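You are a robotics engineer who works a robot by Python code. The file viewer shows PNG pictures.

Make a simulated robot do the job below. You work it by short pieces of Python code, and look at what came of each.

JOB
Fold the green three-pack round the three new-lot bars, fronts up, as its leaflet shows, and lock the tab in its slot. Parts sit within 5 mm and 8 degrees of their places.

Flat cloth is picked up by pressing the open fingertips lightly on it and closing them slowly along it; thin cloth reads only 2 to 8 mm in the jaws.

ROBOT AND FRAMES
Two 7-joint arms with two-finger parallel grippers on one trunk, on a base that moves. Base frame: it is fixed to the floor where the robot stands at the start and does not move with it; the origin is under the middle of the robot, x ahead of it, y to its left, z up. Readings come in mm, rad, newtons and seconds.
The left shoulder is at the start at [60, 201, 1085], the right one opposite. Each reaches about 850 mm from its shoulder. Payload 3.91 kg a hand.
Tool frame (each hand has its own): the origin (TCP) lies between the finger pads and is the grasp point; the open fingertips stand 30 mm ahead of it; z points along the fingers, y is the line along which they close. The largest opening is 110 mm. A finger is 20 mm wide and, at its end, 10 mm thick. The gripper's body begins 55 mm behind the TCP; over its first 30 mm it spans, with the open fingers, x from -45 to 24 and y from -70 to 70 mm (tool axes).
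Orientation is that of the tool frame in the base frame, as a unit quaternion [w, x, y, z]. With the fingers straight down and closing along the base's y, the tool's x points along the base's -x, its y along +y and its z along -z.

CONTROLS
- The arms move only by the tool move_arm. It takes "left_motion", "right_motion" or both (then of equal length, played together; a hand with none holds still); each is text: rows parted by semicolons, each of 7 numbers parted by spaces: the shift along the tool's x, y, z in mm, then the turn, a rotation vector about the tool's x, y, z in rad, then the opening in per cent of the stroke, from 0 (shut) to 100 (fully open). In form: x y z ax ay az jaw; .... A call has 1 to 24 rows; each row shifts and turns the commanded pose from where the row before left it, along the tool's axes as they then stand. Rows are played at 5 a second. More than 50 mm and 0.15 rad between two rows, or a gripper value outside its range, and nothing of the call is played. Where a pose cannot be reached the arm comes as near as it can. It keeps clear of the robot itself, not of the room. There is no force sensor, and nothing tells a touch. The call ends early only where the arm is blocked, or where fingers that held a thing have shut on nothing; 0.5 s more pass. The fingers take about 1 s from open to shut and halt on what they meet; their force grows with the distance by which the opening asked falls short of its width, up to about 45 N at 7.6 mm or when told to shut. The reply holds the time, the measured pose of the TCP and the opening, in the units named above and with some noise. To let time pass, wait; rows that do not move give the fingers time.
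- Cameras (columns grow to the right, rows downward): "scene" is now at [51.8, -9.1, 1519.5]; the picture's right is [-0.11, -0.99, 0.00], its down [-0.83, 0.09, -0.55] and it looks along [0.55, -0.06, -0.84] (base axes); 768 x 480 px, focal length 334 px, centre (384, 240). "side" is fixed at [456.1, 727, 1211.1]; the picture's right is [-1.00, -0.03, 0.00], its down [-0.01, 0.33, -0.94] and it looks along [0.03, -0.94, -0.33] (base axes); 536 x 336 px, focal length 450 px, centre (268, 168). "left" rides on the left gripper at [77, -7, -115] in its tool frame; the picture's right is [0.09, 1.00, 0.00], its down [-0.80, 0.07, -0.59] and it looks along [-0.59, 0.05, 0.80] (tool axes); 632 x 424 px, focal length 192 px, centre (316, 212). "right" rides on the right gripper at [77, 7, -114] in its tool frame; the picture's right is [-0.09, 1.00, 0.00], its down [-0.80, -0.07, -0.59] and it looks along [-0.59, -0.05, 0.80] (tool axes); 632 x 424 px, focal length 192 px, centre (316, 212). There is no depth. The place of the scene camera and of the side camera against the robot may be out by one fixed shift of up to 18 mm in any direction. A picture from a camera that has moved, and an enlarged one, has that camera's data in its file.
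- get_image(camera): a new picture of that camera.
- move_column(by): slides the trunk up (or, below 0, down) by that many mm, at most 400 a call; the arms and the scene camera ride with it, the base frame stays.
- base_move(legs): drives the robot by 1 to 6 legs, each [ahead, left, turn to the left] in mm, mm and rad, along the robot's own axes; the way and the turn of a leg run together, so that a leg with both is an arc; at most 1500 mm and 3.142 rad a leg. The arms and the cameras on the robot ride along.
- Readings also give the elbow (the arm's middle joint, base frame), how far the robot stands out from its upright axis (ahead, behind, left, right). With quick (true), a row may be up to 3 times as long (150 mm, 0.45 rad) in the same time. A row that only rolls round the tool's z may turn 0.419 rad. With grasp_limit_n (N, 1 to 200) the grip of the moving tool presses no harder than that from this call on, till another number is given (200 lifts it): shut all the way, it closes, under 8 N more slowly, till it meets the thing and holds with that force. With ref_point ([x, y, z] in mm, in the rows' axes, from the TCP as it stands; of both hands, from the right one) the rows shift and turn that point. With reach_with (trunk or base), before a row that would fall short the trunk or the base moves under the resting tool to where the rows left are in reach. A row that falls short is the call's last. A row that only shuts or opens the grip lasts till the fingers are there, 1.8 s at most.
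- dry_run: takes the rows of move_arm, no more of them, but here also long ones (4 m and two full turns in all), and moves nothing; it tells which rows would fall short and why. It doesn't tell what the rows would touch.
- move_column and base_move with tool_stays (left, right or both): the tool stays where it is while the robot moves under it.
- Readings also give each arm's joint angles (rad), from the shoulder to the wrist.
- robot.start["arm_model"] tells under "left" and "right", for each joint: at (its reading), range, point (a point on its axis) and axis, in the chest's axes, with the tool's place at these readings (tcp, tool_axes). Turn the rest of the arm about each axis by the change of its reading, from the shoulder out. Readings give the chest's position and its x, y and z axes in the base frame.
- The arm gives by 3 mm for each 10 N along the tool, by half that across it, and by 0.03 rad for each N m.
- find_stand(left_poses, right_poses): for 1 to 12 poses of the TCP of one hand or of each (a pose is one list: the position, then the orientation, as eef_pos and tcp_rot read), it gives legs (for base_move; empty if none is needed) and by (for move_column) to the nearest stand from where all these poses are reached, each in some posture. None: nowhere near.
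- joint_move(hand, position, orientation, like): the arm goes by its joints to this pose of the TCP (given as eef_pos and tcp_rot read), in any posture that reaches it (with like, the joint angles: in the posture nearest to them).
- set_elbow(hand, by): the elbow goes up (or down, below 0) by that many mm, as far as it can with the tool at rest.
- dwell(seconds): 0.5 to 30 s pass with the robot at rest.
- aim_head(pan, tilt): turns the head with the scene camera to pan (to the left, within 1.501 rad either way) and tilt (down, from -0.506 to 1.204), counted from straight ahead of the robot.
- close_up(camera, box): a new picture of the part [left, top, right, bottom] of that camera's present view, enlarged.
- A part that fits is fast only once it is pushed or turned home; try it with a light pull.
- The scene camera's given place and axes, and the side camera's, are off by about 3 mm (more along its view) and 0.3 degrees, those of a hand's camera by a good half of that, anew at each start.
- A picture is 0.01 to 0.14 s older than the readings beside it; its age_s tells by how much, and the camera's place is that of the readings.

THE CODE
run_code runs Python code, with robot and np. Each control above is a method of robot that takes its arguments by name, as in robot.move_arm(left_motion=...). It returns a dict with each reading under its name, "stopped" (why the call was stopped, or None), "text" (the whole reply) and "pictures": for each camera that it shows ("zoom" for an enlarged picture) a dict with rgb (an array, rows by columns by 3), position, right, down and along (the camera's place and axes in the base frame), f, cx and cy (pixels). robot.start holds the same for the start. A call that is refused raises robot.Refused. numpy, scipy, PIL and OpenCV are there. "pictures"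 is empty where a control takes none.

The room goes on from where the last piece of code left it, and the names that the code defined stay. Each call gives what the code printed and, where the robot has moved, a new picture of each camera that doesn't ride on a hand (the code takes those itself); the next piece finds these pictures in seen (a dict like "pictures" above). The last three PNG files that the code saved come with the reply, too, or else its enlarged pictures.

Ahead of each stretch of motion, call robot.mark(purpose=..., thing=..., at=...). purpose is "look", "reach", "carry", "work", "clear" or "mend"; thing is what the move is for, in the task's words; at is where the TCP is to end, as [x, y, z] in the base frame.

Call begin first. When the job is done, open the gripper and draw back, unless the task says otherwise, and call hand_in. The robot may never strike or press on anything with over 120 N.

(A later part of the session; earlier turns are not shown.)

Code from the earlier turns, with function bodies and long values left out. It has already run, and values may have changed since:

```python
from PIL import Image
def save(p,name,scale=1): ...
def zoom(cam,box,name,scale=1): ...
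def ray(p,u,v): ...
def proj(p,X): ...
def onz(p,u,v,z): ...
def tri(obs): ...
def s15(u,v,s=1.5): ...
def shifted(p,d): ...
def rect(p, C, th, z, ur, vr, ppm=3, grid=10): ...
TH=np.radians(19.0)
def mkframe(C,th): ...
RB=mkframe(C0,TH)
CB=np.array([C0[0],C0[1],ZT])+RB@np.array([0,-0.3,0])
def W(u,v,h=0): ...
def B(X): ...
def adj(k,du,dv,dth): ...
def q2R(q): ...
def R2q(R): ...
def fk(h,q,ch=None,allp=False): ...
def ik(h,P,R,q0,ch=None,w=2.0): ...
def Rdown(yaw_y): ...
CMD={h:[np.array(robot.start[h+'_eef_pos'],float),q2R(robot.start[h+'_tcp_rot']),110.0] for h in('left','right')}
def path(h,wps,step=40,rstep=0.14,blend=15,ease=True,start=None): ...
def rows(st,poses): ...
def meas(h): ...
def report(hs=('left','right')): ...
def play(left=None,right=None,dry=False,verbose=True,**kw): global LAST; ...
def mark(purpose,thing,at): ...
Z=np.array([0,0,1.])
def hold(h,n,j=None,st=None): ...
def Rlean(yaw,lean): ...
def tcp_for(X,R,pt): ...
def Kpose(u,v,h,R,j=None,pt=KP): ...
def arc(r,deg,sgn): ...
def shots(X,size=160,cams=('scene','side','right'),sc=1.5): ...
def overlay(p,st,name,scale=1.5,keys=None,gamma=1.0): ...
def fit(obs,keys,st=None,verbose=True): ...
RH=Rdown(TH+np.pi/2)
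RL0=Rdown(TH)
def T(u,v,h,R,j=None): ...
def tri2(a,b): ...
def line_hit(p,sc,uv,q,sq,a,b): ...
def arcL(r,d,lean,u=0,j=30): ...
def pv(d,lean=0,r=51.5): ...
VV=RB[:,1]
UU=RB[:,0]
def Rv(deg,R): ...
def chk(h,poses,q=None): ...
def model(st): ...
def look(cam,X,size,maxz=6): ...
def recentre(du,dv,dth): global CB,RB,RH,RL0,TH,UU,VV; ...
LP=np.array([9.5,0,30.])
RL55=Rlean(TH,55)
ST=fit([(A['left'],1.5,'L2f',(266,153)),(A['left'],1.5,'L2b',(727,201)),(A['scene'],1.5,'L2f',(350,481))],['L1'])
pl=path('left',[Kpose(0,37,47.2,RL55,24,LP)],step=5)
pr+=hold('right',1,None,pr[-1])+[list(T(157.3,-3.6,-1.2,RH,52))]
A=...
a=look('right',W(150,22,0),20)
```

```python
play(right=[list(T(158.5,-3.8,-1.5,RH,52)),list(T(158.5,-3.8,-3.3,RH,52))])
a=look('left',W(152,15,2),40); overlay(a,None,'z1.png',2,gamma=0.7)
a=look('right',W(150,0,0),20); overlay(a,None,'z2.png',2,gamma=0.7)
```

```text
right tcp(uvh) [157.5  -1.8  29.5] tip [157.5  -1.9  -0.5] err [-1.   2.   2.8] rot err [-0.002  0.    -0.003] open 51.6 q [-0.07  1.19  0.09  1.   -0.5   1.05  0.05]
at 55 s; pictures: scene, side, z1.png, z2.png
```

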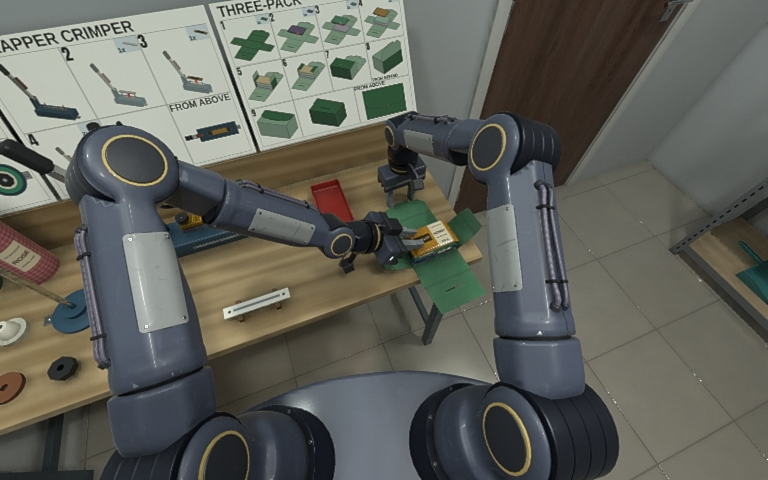

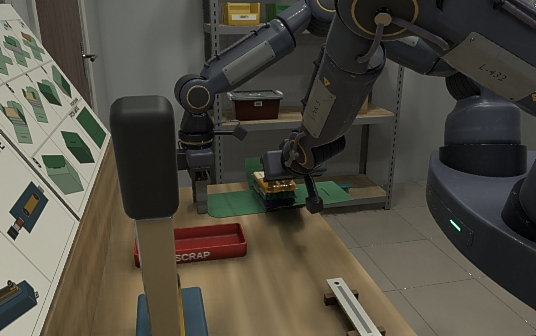

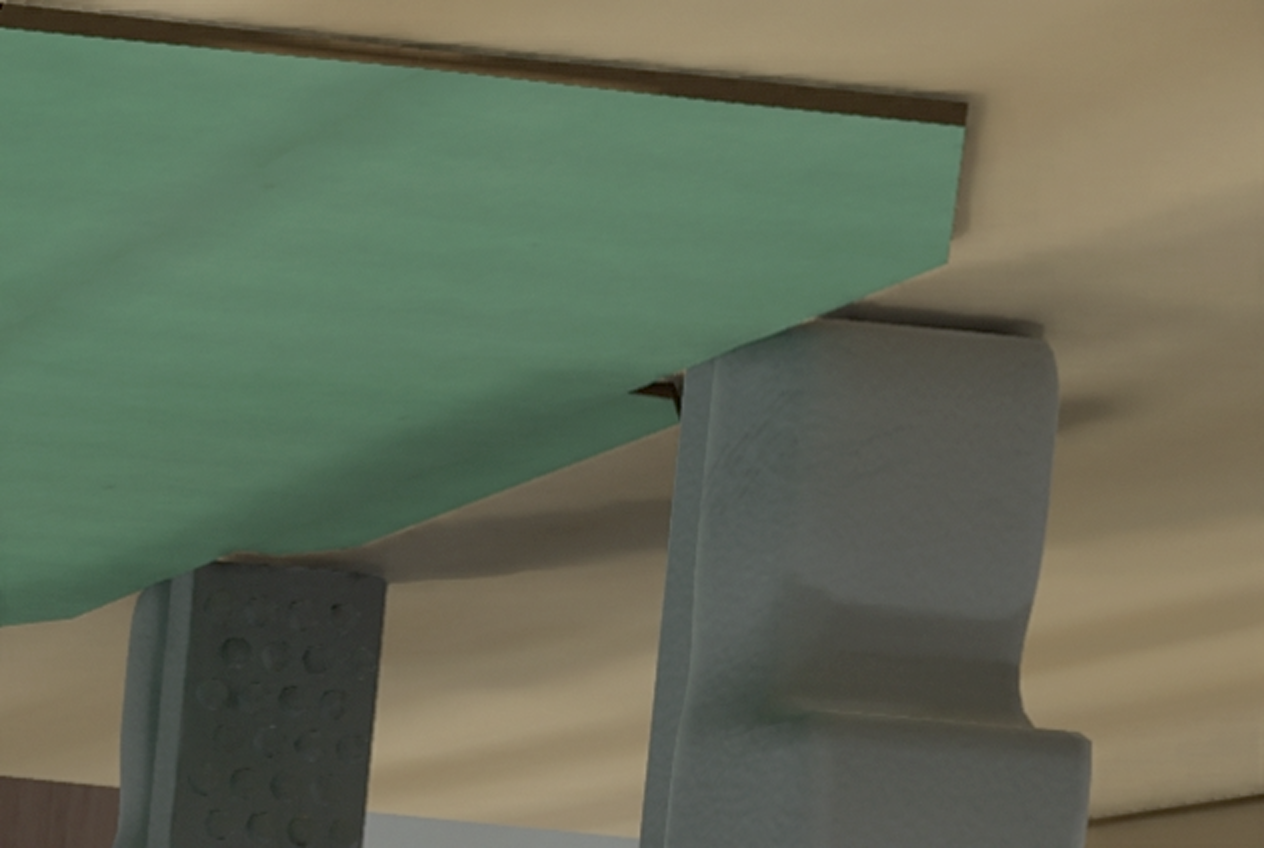

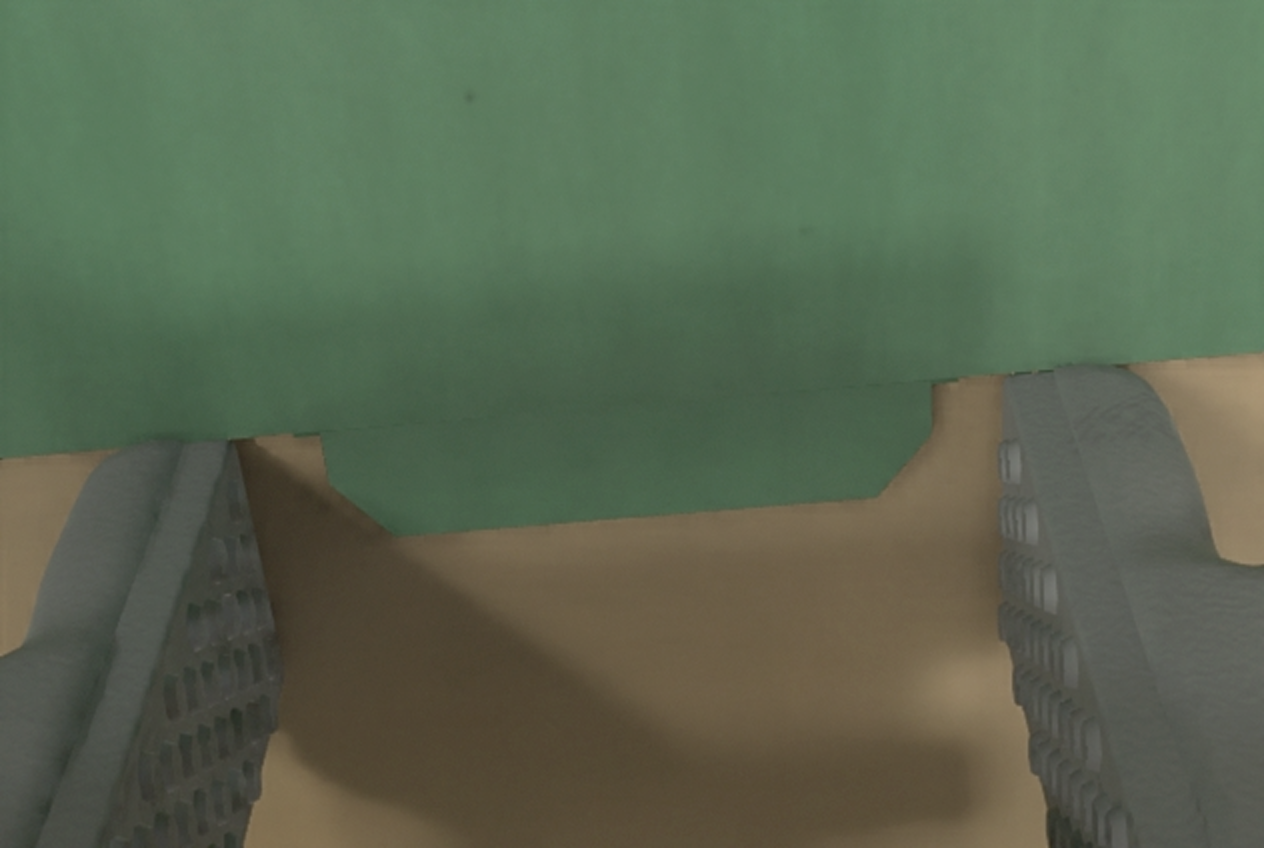

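```python
play(right=[list(T(158.3,-3.6,-2.4,RH,50)),list(T(158.3,-3.6,-2.4,RH,0))],grasp_limit_n=7)
PV=np.array([6.3,0,29.5])
def backp(f1,f2,lean):
    a,b=np.radians(f1),np.radians(f1+f2); R=Rv(lean,RH)
    u=158.0-6.3+60*(np.cos(a)-1)+53.3*(np.cos(b)-1); h=-0.9+60*np.sin(a)+53.3*np.sin(b)
    return (tcp_for(W(u,-3.2,h),R,PV),R,0)
if 38<meas('right')[2]<44:
    mark('work','back flap of the three-pack',backp(48,42,35)[0])
    pr=path('right',[backp(*x) for x in ((5,2,3),(15,7,10),(30,13,19),(45,20,28),(57,27,34),(48,42,35))],step=14,rstep=0.07,blend=3)
    play(right=pr)
ST.update(B1=48,B2=42)
A={'side':look('side',W(75,0,60),140),'left':look('left',W(70,20,60),200),'right':look('right',W(77,0,90),100),'scene':look('scene',W(50,0,50),200)}
overlay(A['side'],ST,'z1.png',2,gamma=0.7,keys=('B1','B2','B3'));overlay(A['scene'],ST,'z2.png',1.5,gamma=0.7);overlay(A['right'],ST,'z3.png',1.5,gamma=0.7,keys=('B1','B2','B3'))
```

```text
right tcp(uvh) [157.5  -1.4  29.5] tip [157.6  -1.4  -0.5] err [-0.8  2.2  1.9] rot err [-0.001 -0.004  0.002] open 41.2 q [-0.07  1.19  0.09  1.   -0.5   1.05  0.06]
STOPPED stopped in row 7 (right hand): the held thing left the tool; the commanded pose is now the measured one
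time: 60.1
left_eef_pos: [459.3, -118.3, 895.9]
left_tcp_rot: [0.377, 0.517, 0.719, -0.273]
left_opening: 24.1
left_joint angles: [0.002, 1.075, 0.435, 1.876, -0.749, -0.208, -0.396]
left_elbow: [357.1, 255.2, 1233.6]
right_eef_pos: [594.2, -133.9, 918.0]
right_tcp_rot: [0.169, -0.162, 0.972, 0.029]
right_opening: 21.0
right_joint angles: [-0.065, 0.822, 0.072, 1.531, -0.606, 0.56, 0.197]
right_elbow: [304.8, -267.4, 1304.7]
right joints allow a turn about the tool's z of: [4.014, -3.491]
trunk travel left (down, up): [-528.0, 62.0]
robot x, y, heading: [-0.2, 3.6, -0.002]
stands out: [621.0, 287.0, 327.0, 334.0]
chest position: [3.1, -0.8, 1083.7]
chest axes: [[1.0, 0.0, -0.0025], [0.0, 1.0, 0.0002], [0.0025, -0.0002, 1.0]]
head pan, tilt: [-0.11, 0.988]
stopped in row 7 (right hand): the held thing left the tool; the commanded pose is now the measured one
right tcp(uvh) [122.5  -2.1  97.7] tip [132.6  -2.1  69.5] err [ 55.7   1.1 -27.1] rot err [0.001 0.266 0.003] open 21.0 q [-0.06  0.82  0.07  1.53 -0.61  0.56  0.2 ]
at 61 s; pictures: scene, side, z1.png, z2.png, z3.png
```

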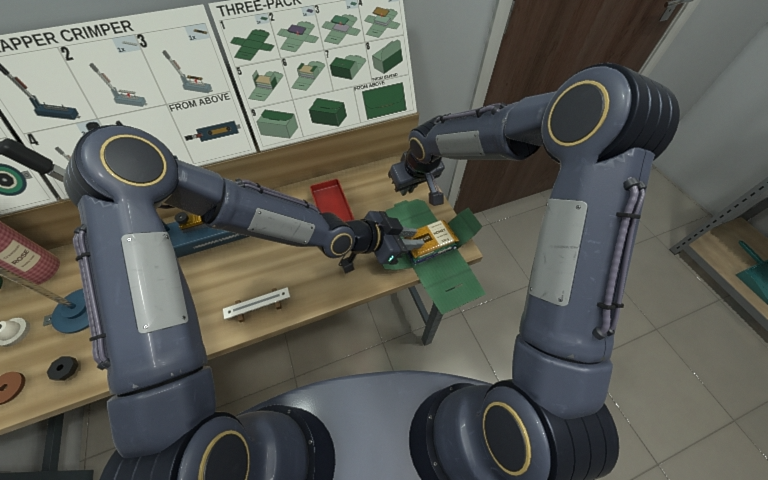

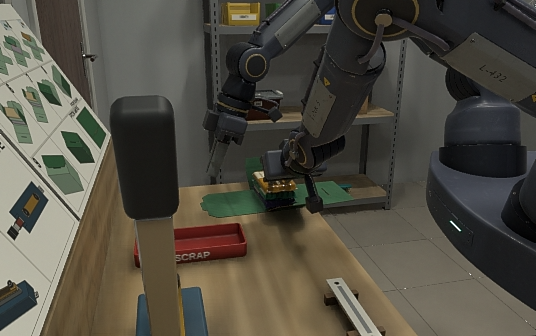

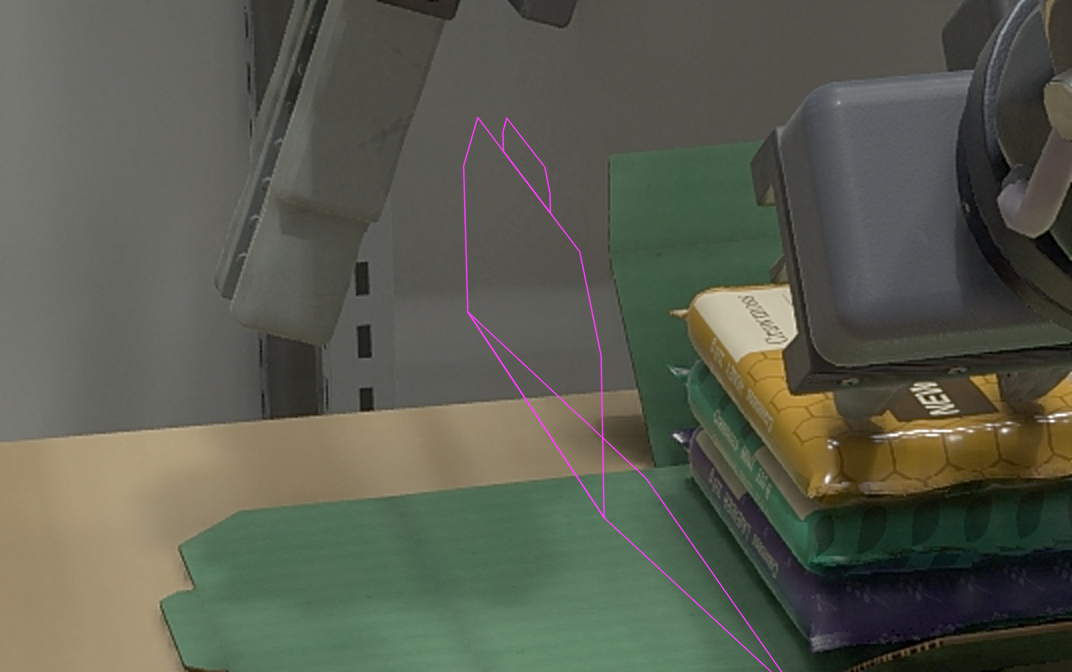

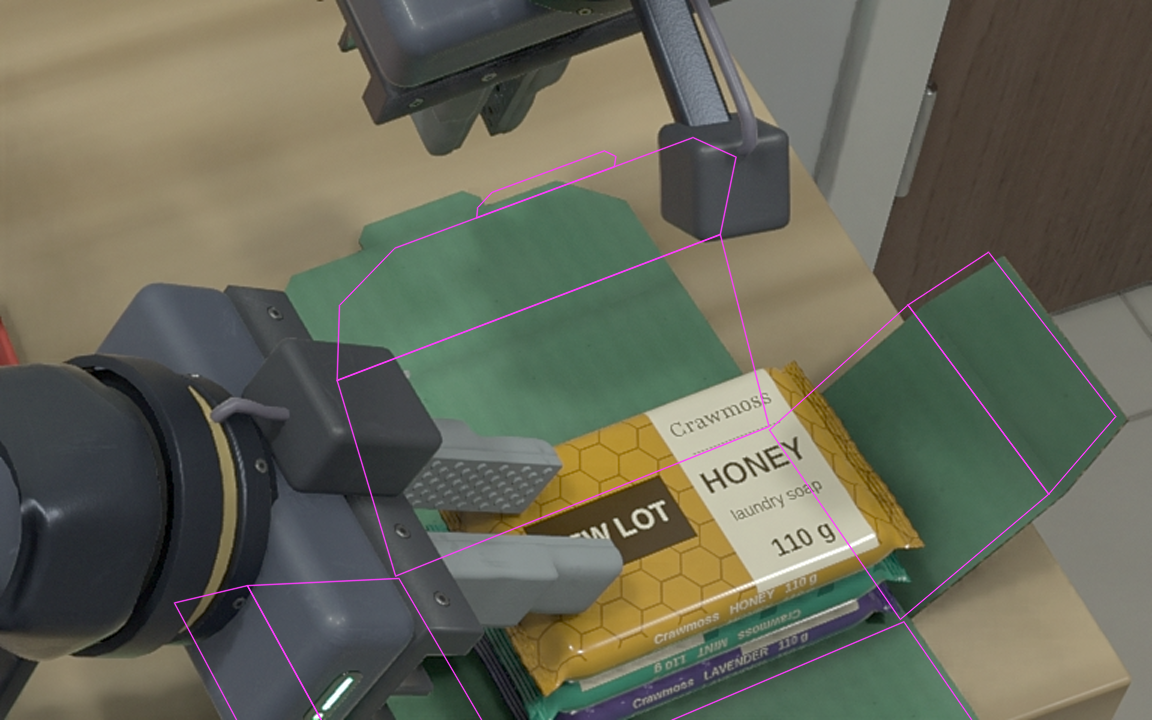

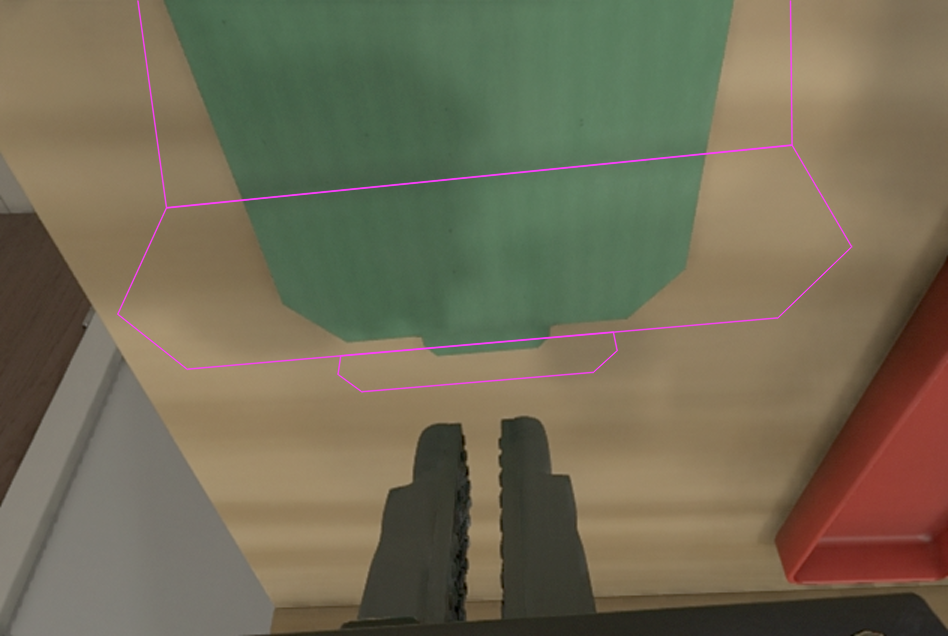

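```python
def sync(h):
    p,r,o=meas(h); CMD[h]=[p,r,CMD[h][2]]
sync('right')
a=look('left',W(152,15,2),40); overlay(a,None,'z1.png',2,gamma=0.7)
b=look('side',W(130,0,0),60); overlay(b,None,'z2.png',2,gamma=0.7)
c=look('left',W(90,45,2),140); ST.update(B1=0,B2=0); overlay(c,None,'z3.png',2,gamma=0.7)
```

```text
at 61 s; pictures: z1.png, z2.png, z3.png
```

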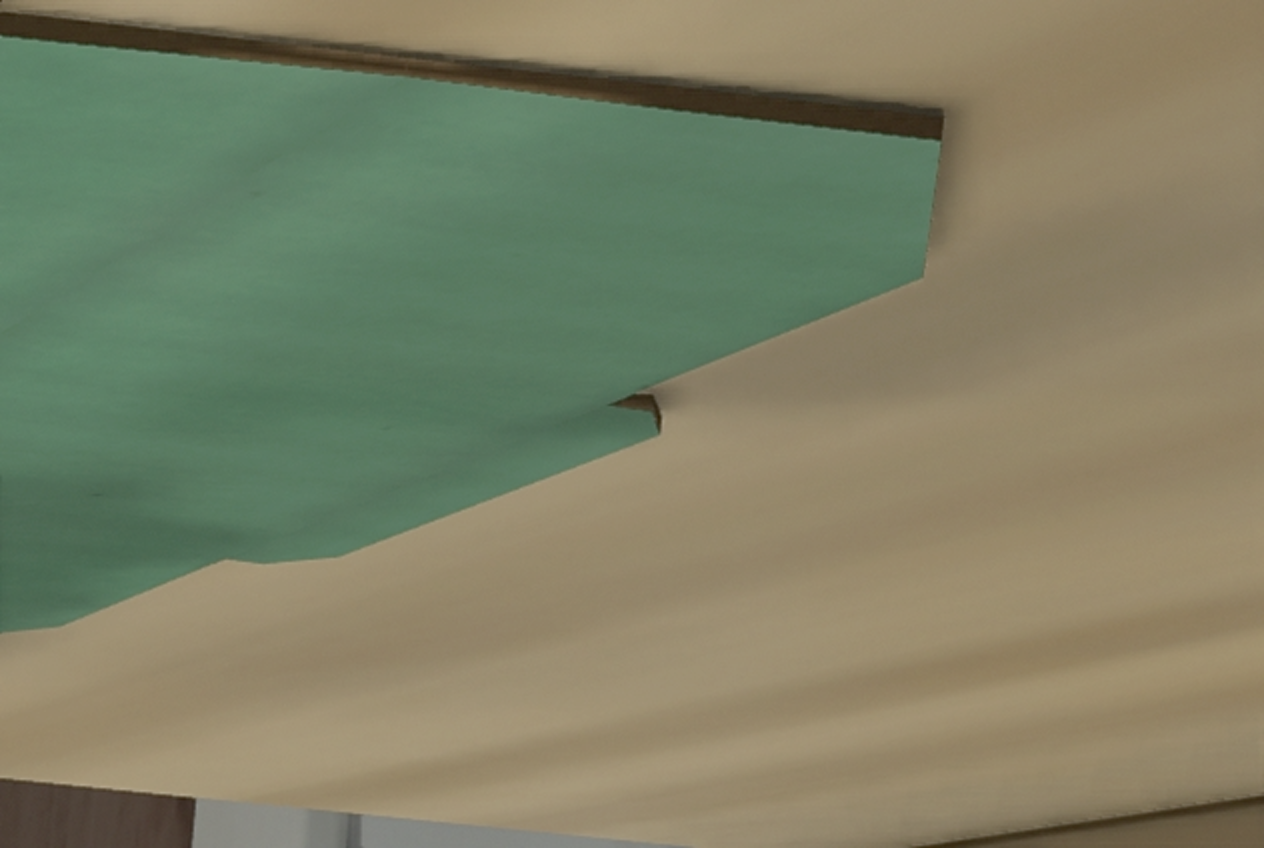

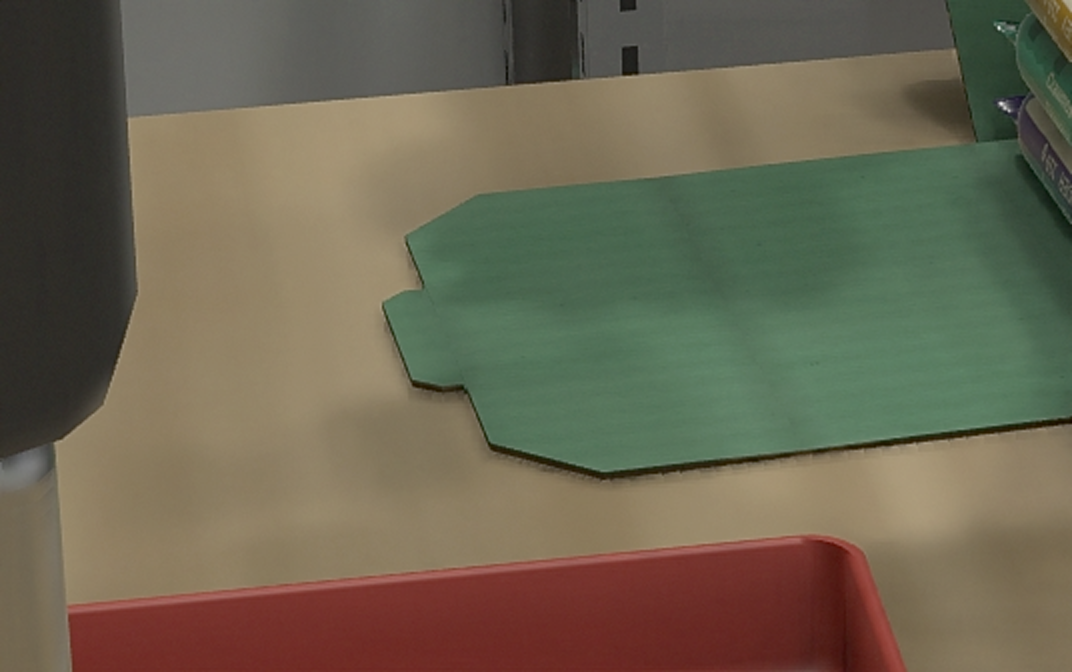

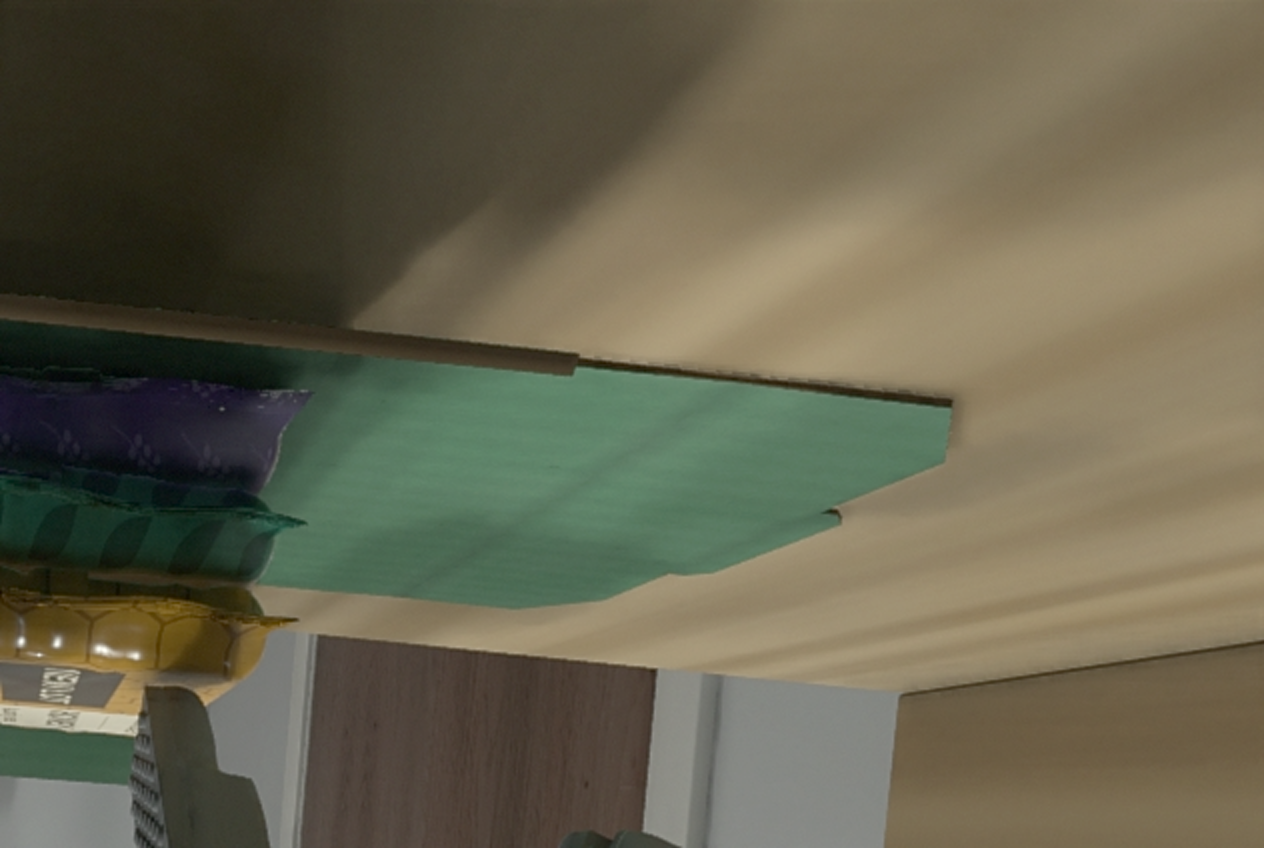

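```python
mark('mend','tab of the three-pack',T(157.5,-2,-1,RH)[0])
pr=path('right',[T(157,-2,22,RH,52),T(157.6,-2,3,RH,52)],step=18,blend=6)
for x in pr: x[2]=52
play(right=pr,grasp_limit_n=200)
a=look('left',W(152,15,2),40); overlay(a,None,'z1.png',2,gamma=0.7)
b=look('right',W(150,0,0),20); overlay(b,None,'z2.png',2,gamma=0.7)
```

```text
right tcp(uvh) [159.1  -2.4  32.2] tip [159.   -2.6   2.2] err [ 1.5 -0.4 -0.8] rot err [-0.004  0.001  0.003] open 51.4 q [-0.07  1.18  0.1   1.   -0.51  1.06  0.05]
at 63 s; pictures: scene, side, z1.png, z2.png
```

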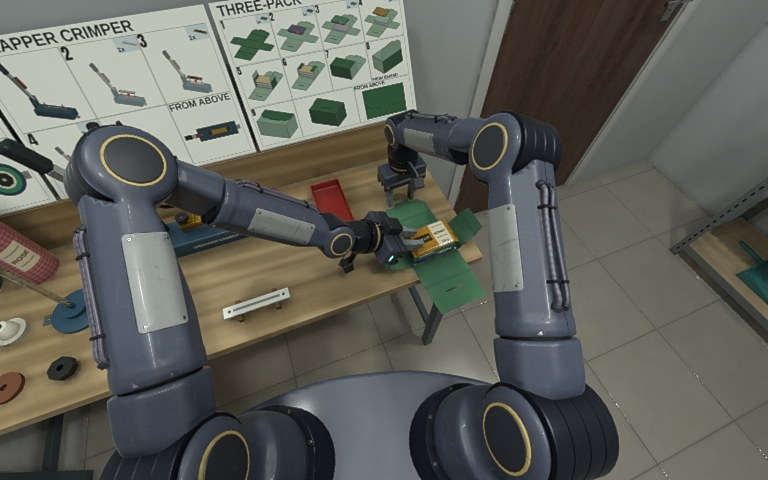

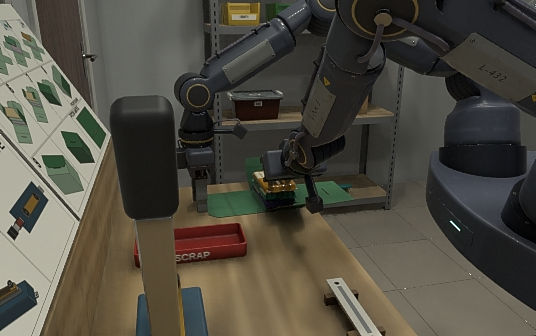

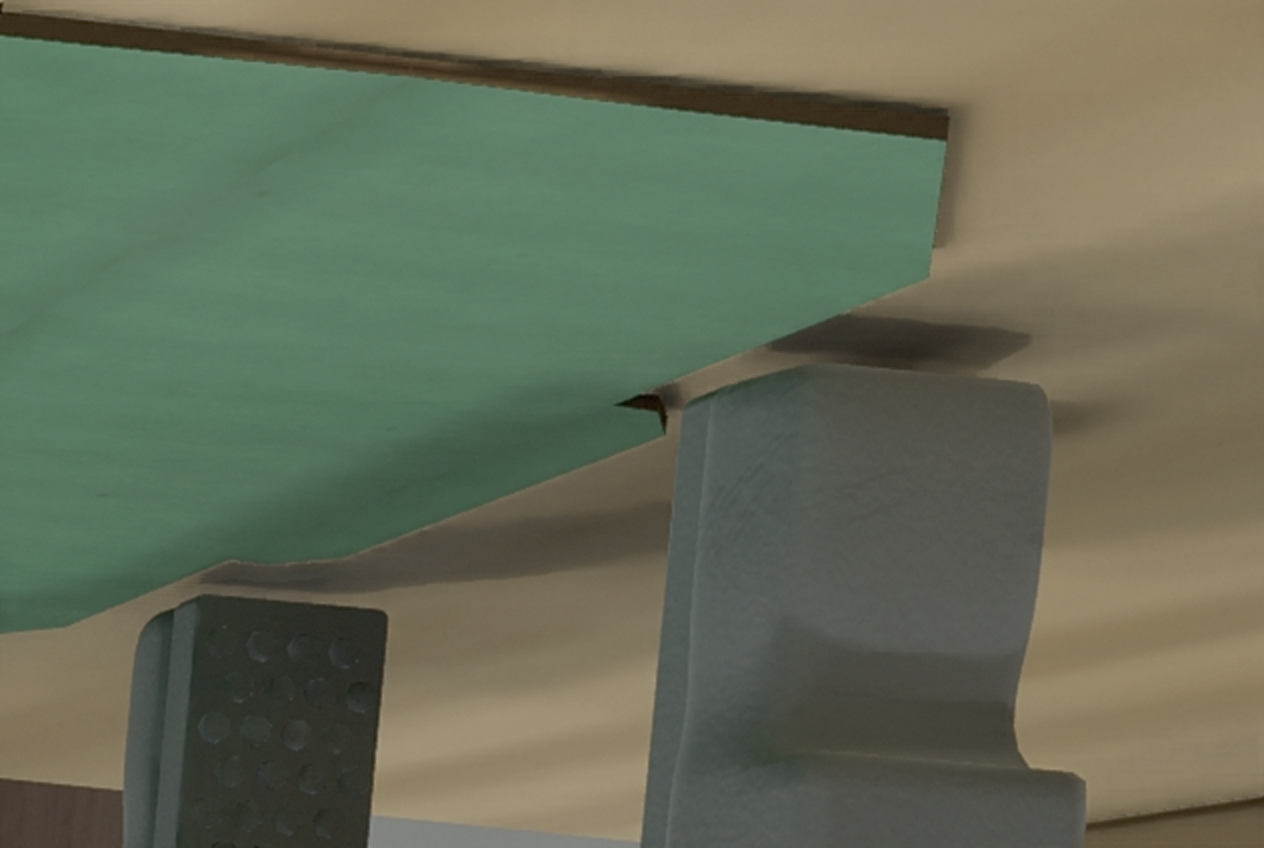

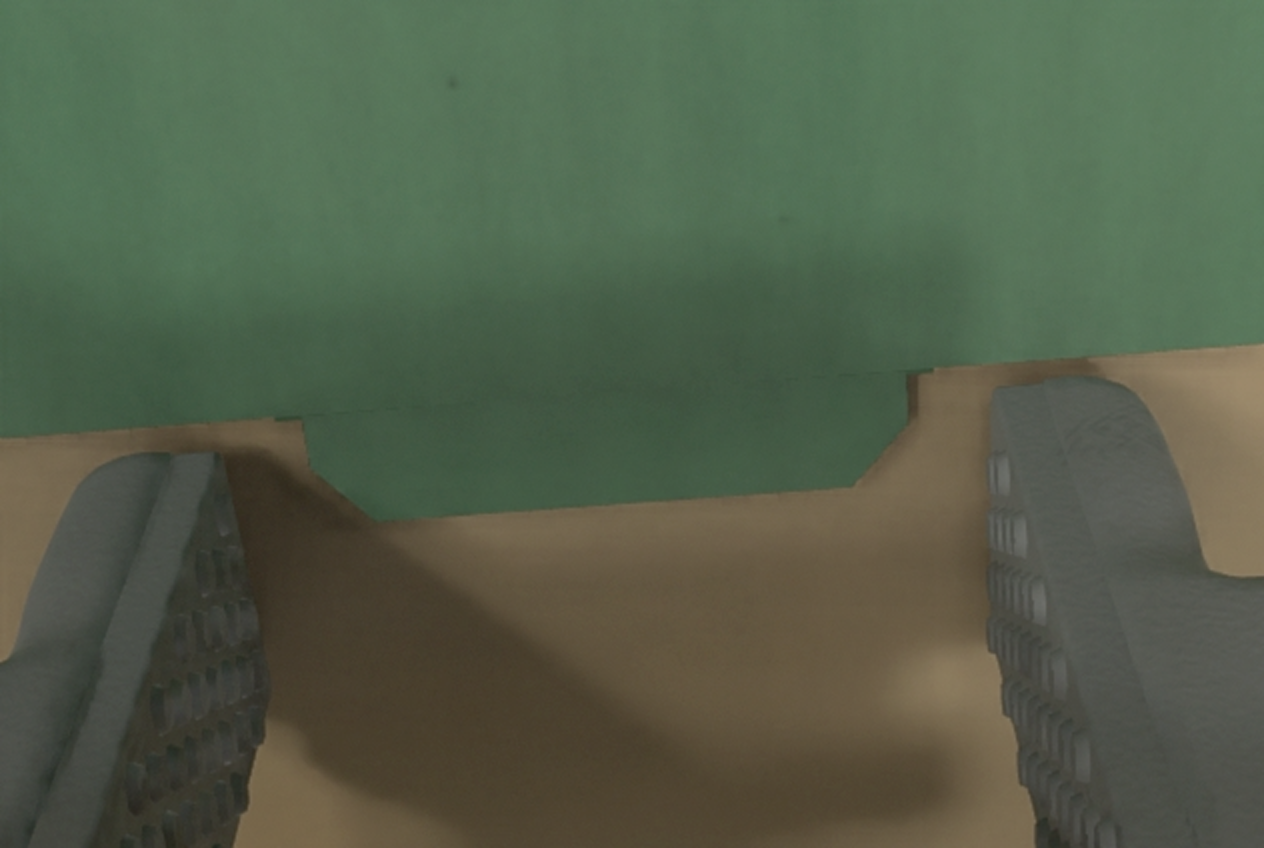

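```python
play(right=[list(T(157.6,-2.2,0.3,RH,52)),list(T(157.6,-2.2,-1.8,RH,52))])
ims=[overlay(look('left',W(152,15,2),40),None,None,2,gamma=0.7)[220:700,50:1150]]
play(right=hold('right',1,0),grasp_limit_n=7)
ims.append(overlay(look('left',W(152,15,2),40),None,None,2,gamma=0.7)[220:700,50:1150])
b=look('right',W(150,0,0),20); overlay(b,None,'z2.png',2,gamma=0.7)
Image.fromarray(np.vstack(ims)).save('z1.png')
```

```text
right tcp(uvh) [157.3  -4.4  29.1] tip [157.4  -4.5  -0.9] err [-0.3 -2.2  0.9] rot err [-0.002 -0.002  0.003] open 51.6 q [-0.07  1.19  0.1   1.   -0.51  1.05  0.05]
right tcp(uvh) [157.4  -4.5  29. ] tip [157.4  -4.6  -1. ] err [-0.2 -2.3  0.8] rot err [-0.002  0.     0.003] open 41.0 q [-0.07  1.19  0.1   0.99 -0.51  1.06  0.05]
at 64 s; pictures: scene, side, z2.png, z1.png
```

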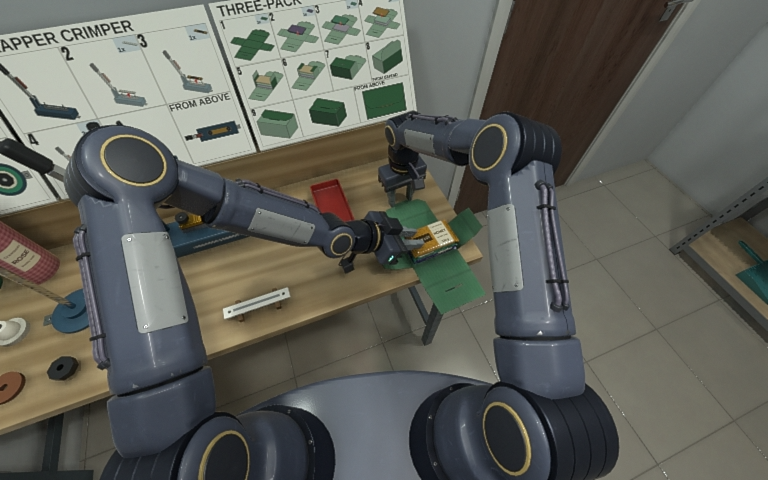

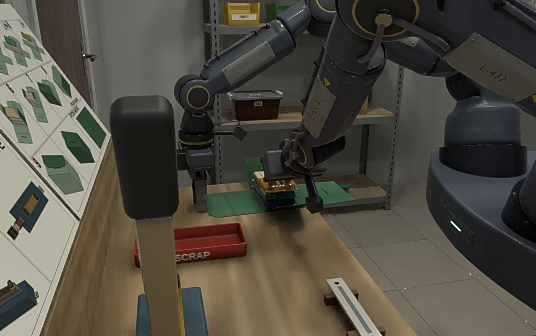

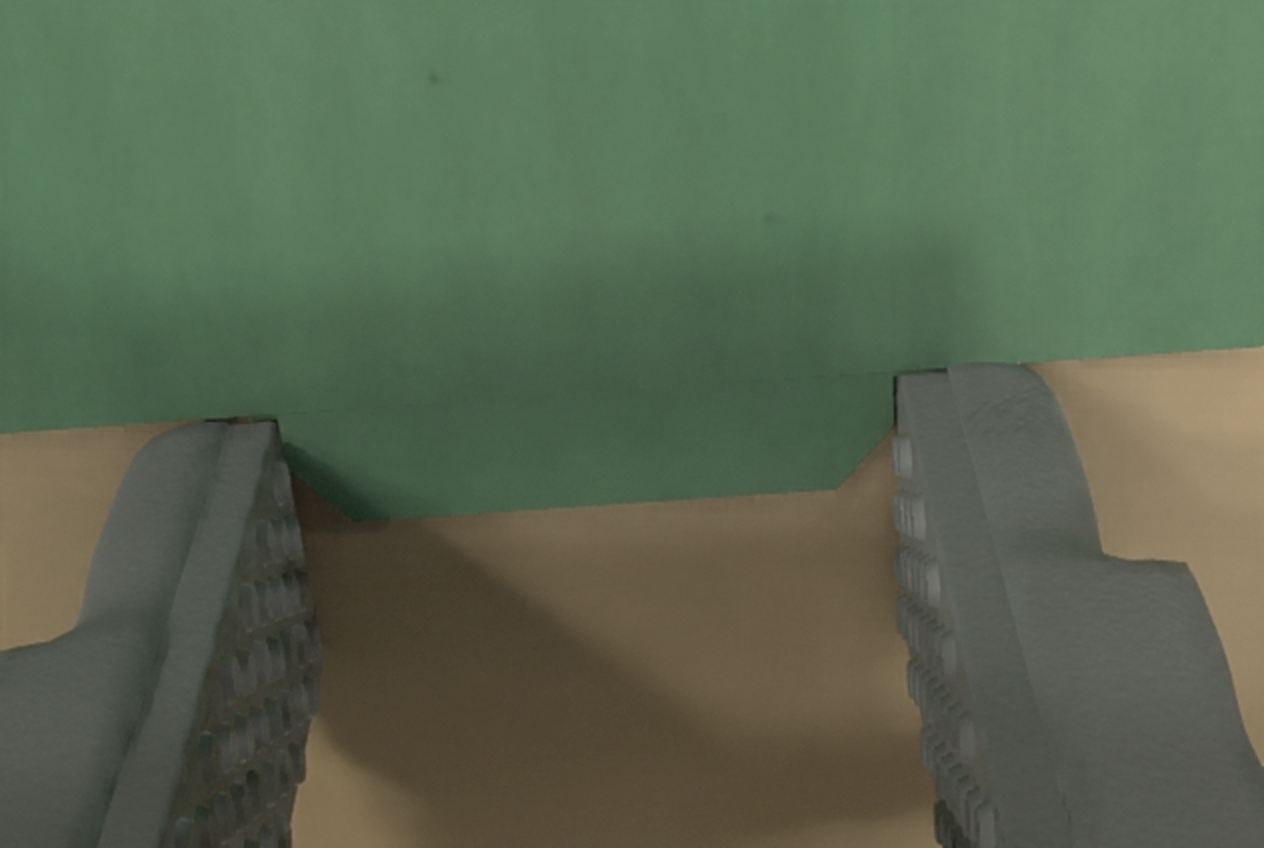

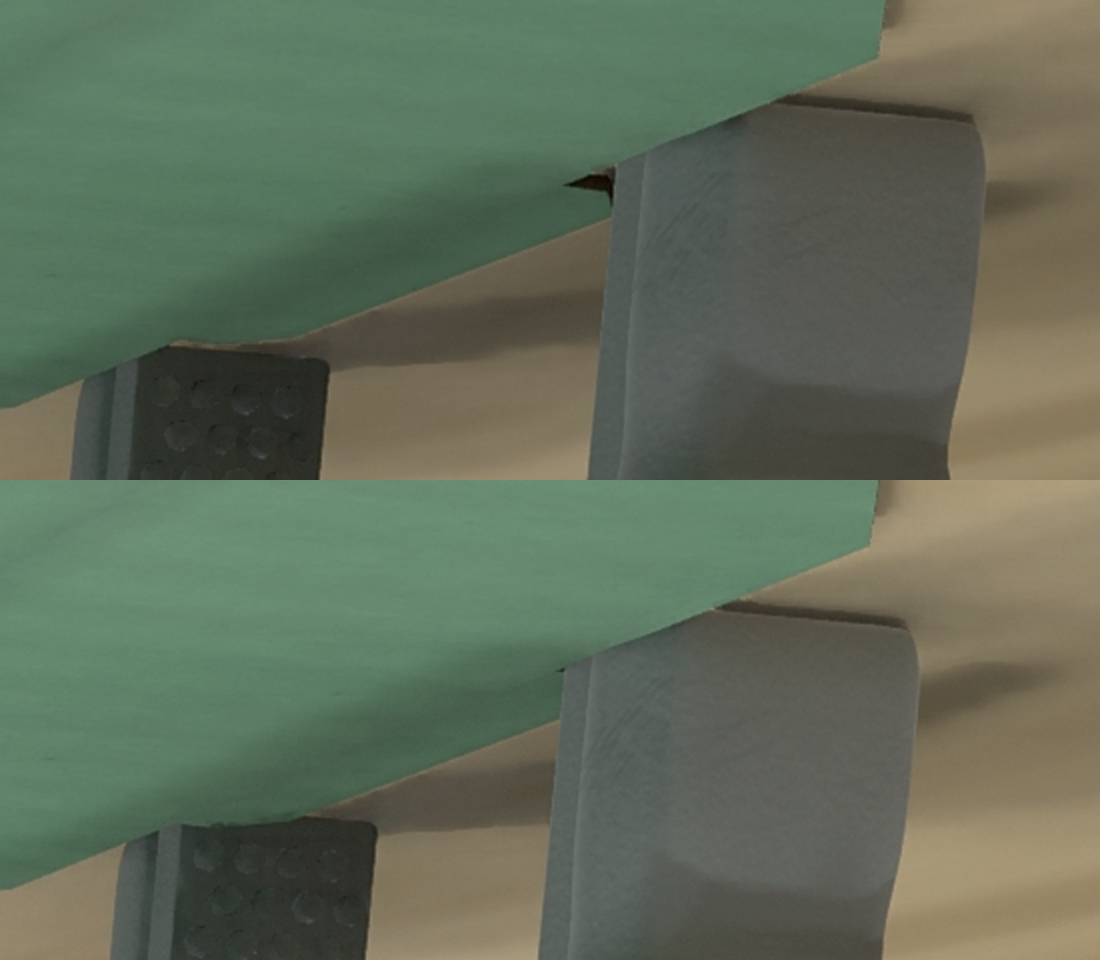

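```python
def backp(f1,f2,lean):
    a,b=np.radians(f1),np.radians(f1+f2); R=Rv(lean,RH)
    u=157.6-6.3+60*(np.cos(a)-1)+53.3*(np.cos(b)-1); h=-0.5+60*np.sin(a)+53.3*np.sin(b)
    return [tcp_for(W(u,-2.2,h),R,PV),R,0]
mark('work','back flap of the three-pack',backp(48,42,35)[0])
r=play(right=[backp(*x) for x in ((0.5,0.2,0),(1.7,0.7,0),(3.5,1.5,0),(6,2.6,0),(8,3.5,0))])
if r['stopped']: sync('right')
overlay(look('left',W(152,15,16),40),None,'z1.png',2,gamma=0.7)
b=look('right',W(149,-2,18),20); overlay(b,None,'z2.png',2,gamma=0.7)
```

```text
right tcp(uvh) [154.9  -3.1  48. ] tip [154.9  -3.2  18. ] err [-1.  -0.9  0. ] rot err [-0.002  0.     0.003] open 40.9 q [-0.08  1.15  0.1   1.01 -0.5   1.08  0.05]
at 66 s; pictures: scene, side, z1.png, z2.png
```

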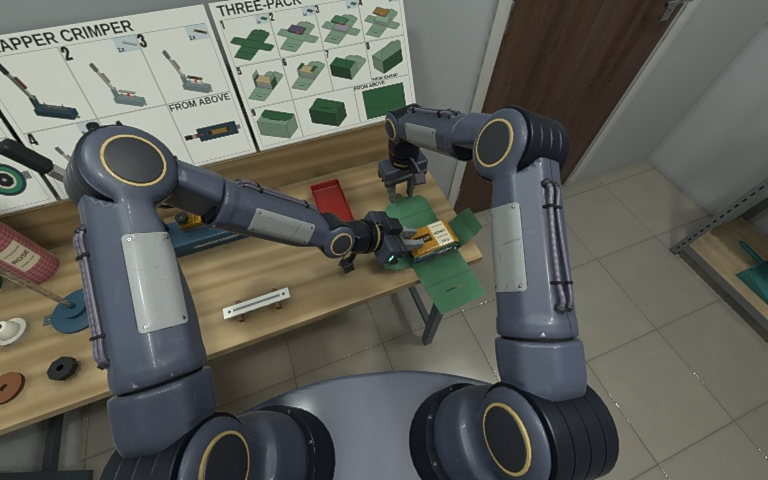

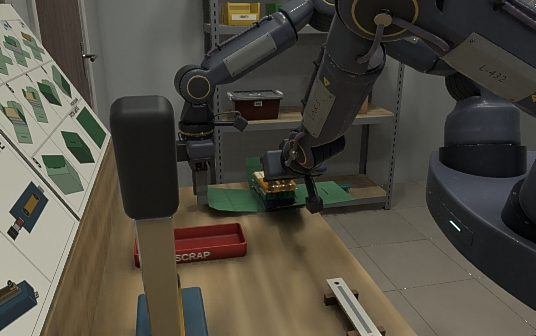

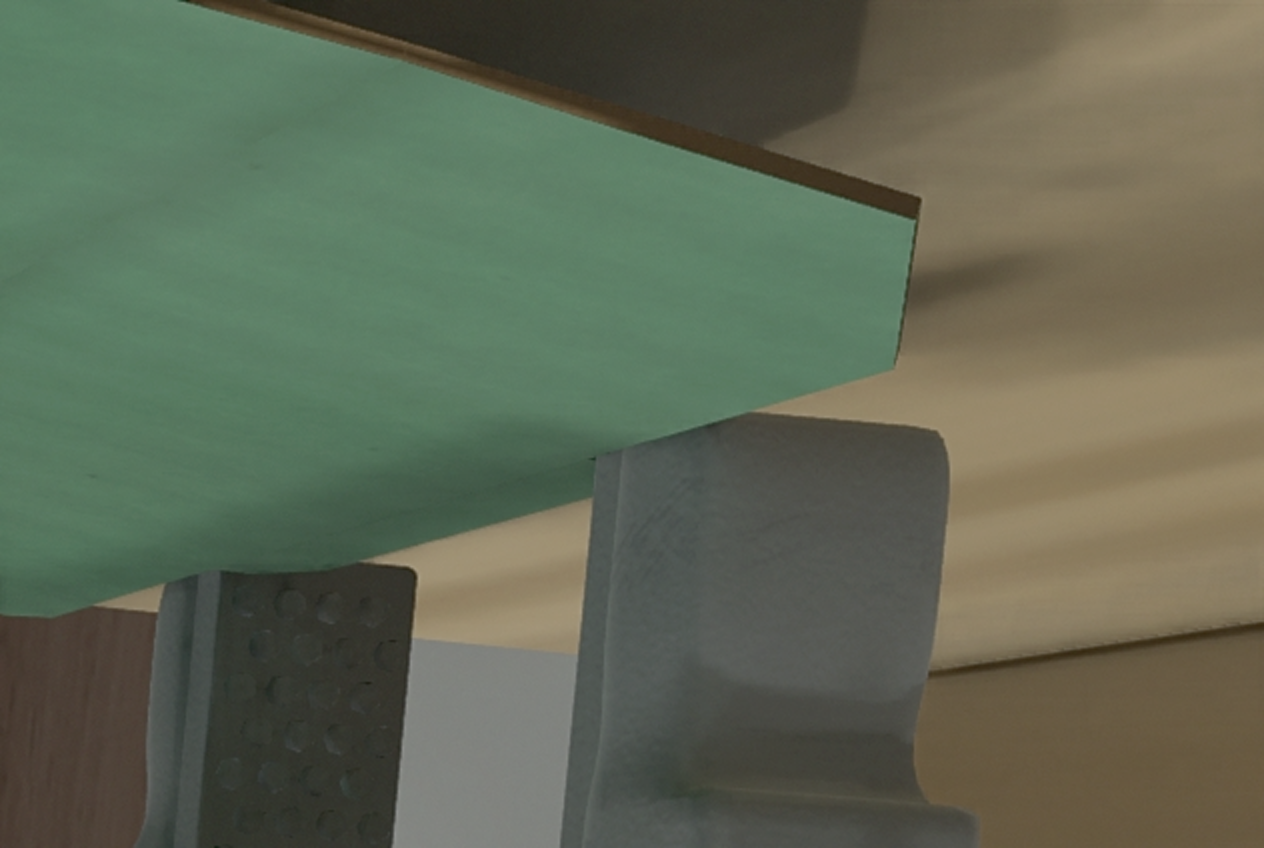

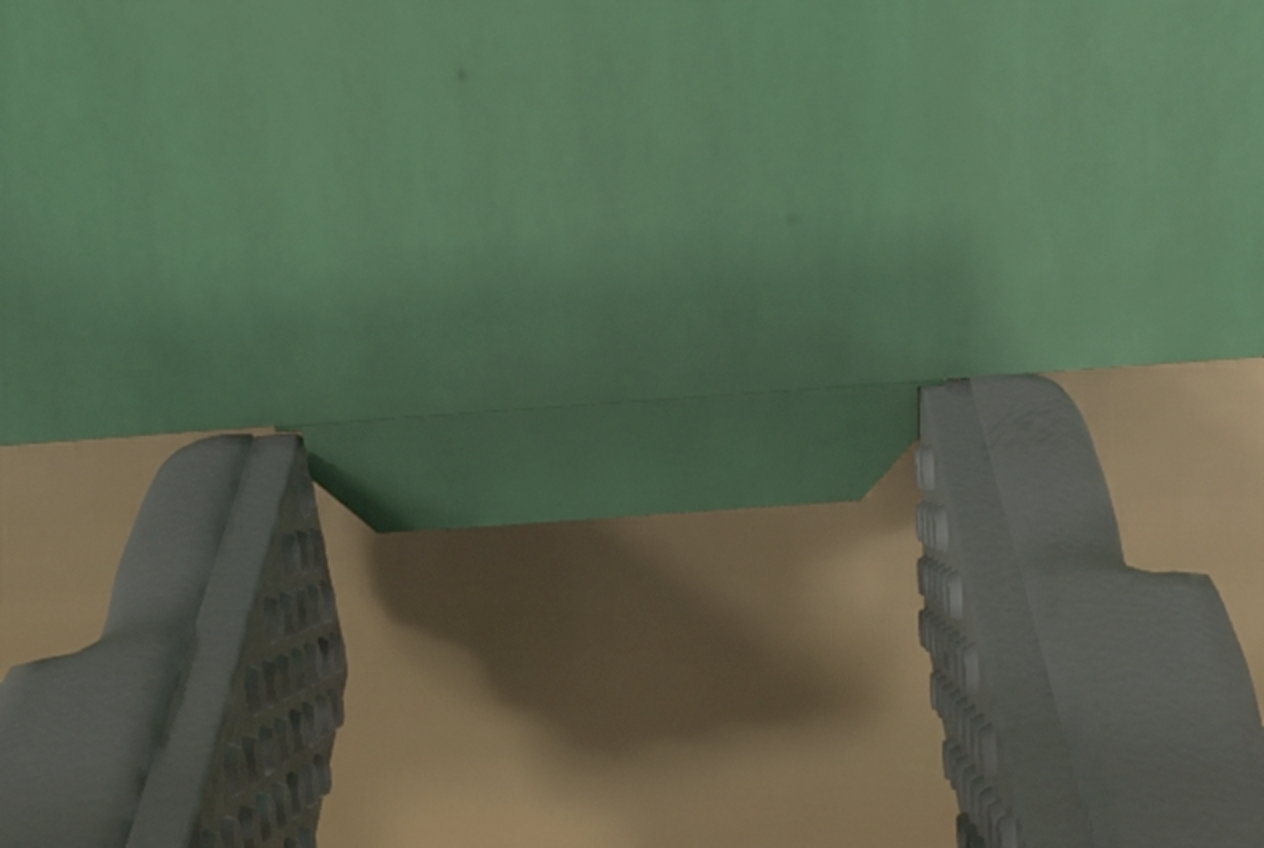

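```python
pr=path('right',[backp(*x) for x in ((15,7,7),(30,14,19),(45,21,30),(57,28,38),(48,42,40))],step=13,rstep=0.08,blend=3)
r=play(right=pr)
if r['stopped']: sync('right')
ST.update(B1=48,B2=42,R1=42,L1=28)
A={'side':look('side',W(75,0,60),140),'left':look('left',W(70,20,60),200),'right':look('right',W(77,0,90),100),'scene':look('scene',W(20,0,30),300)}
overlay(A['side'],ST,'z1.png',2,gamma=0.7,keys=('B1','B2','B3'));overlay(A['scene'],ST,'z2.png',1.5,gamma=0.7);overlay(A['left'],ST,'z3.png',1.5,gamma=0.7,keys=('B1','B2','B3'))
```

```text
right tcp(uvh) [ 64.   -2.2 125.2] tip [ 83.4  -2.3 102.4] err [-0.   0.   1.2] rot err [-0.002 -0.007 -0.002] open 40.9 q [-0.35  0.62 -0.39  2.   -0.7  -0.15  0.38]
at 69 s; pictures: scene, side, z1.png, z2.png, z3.png
```

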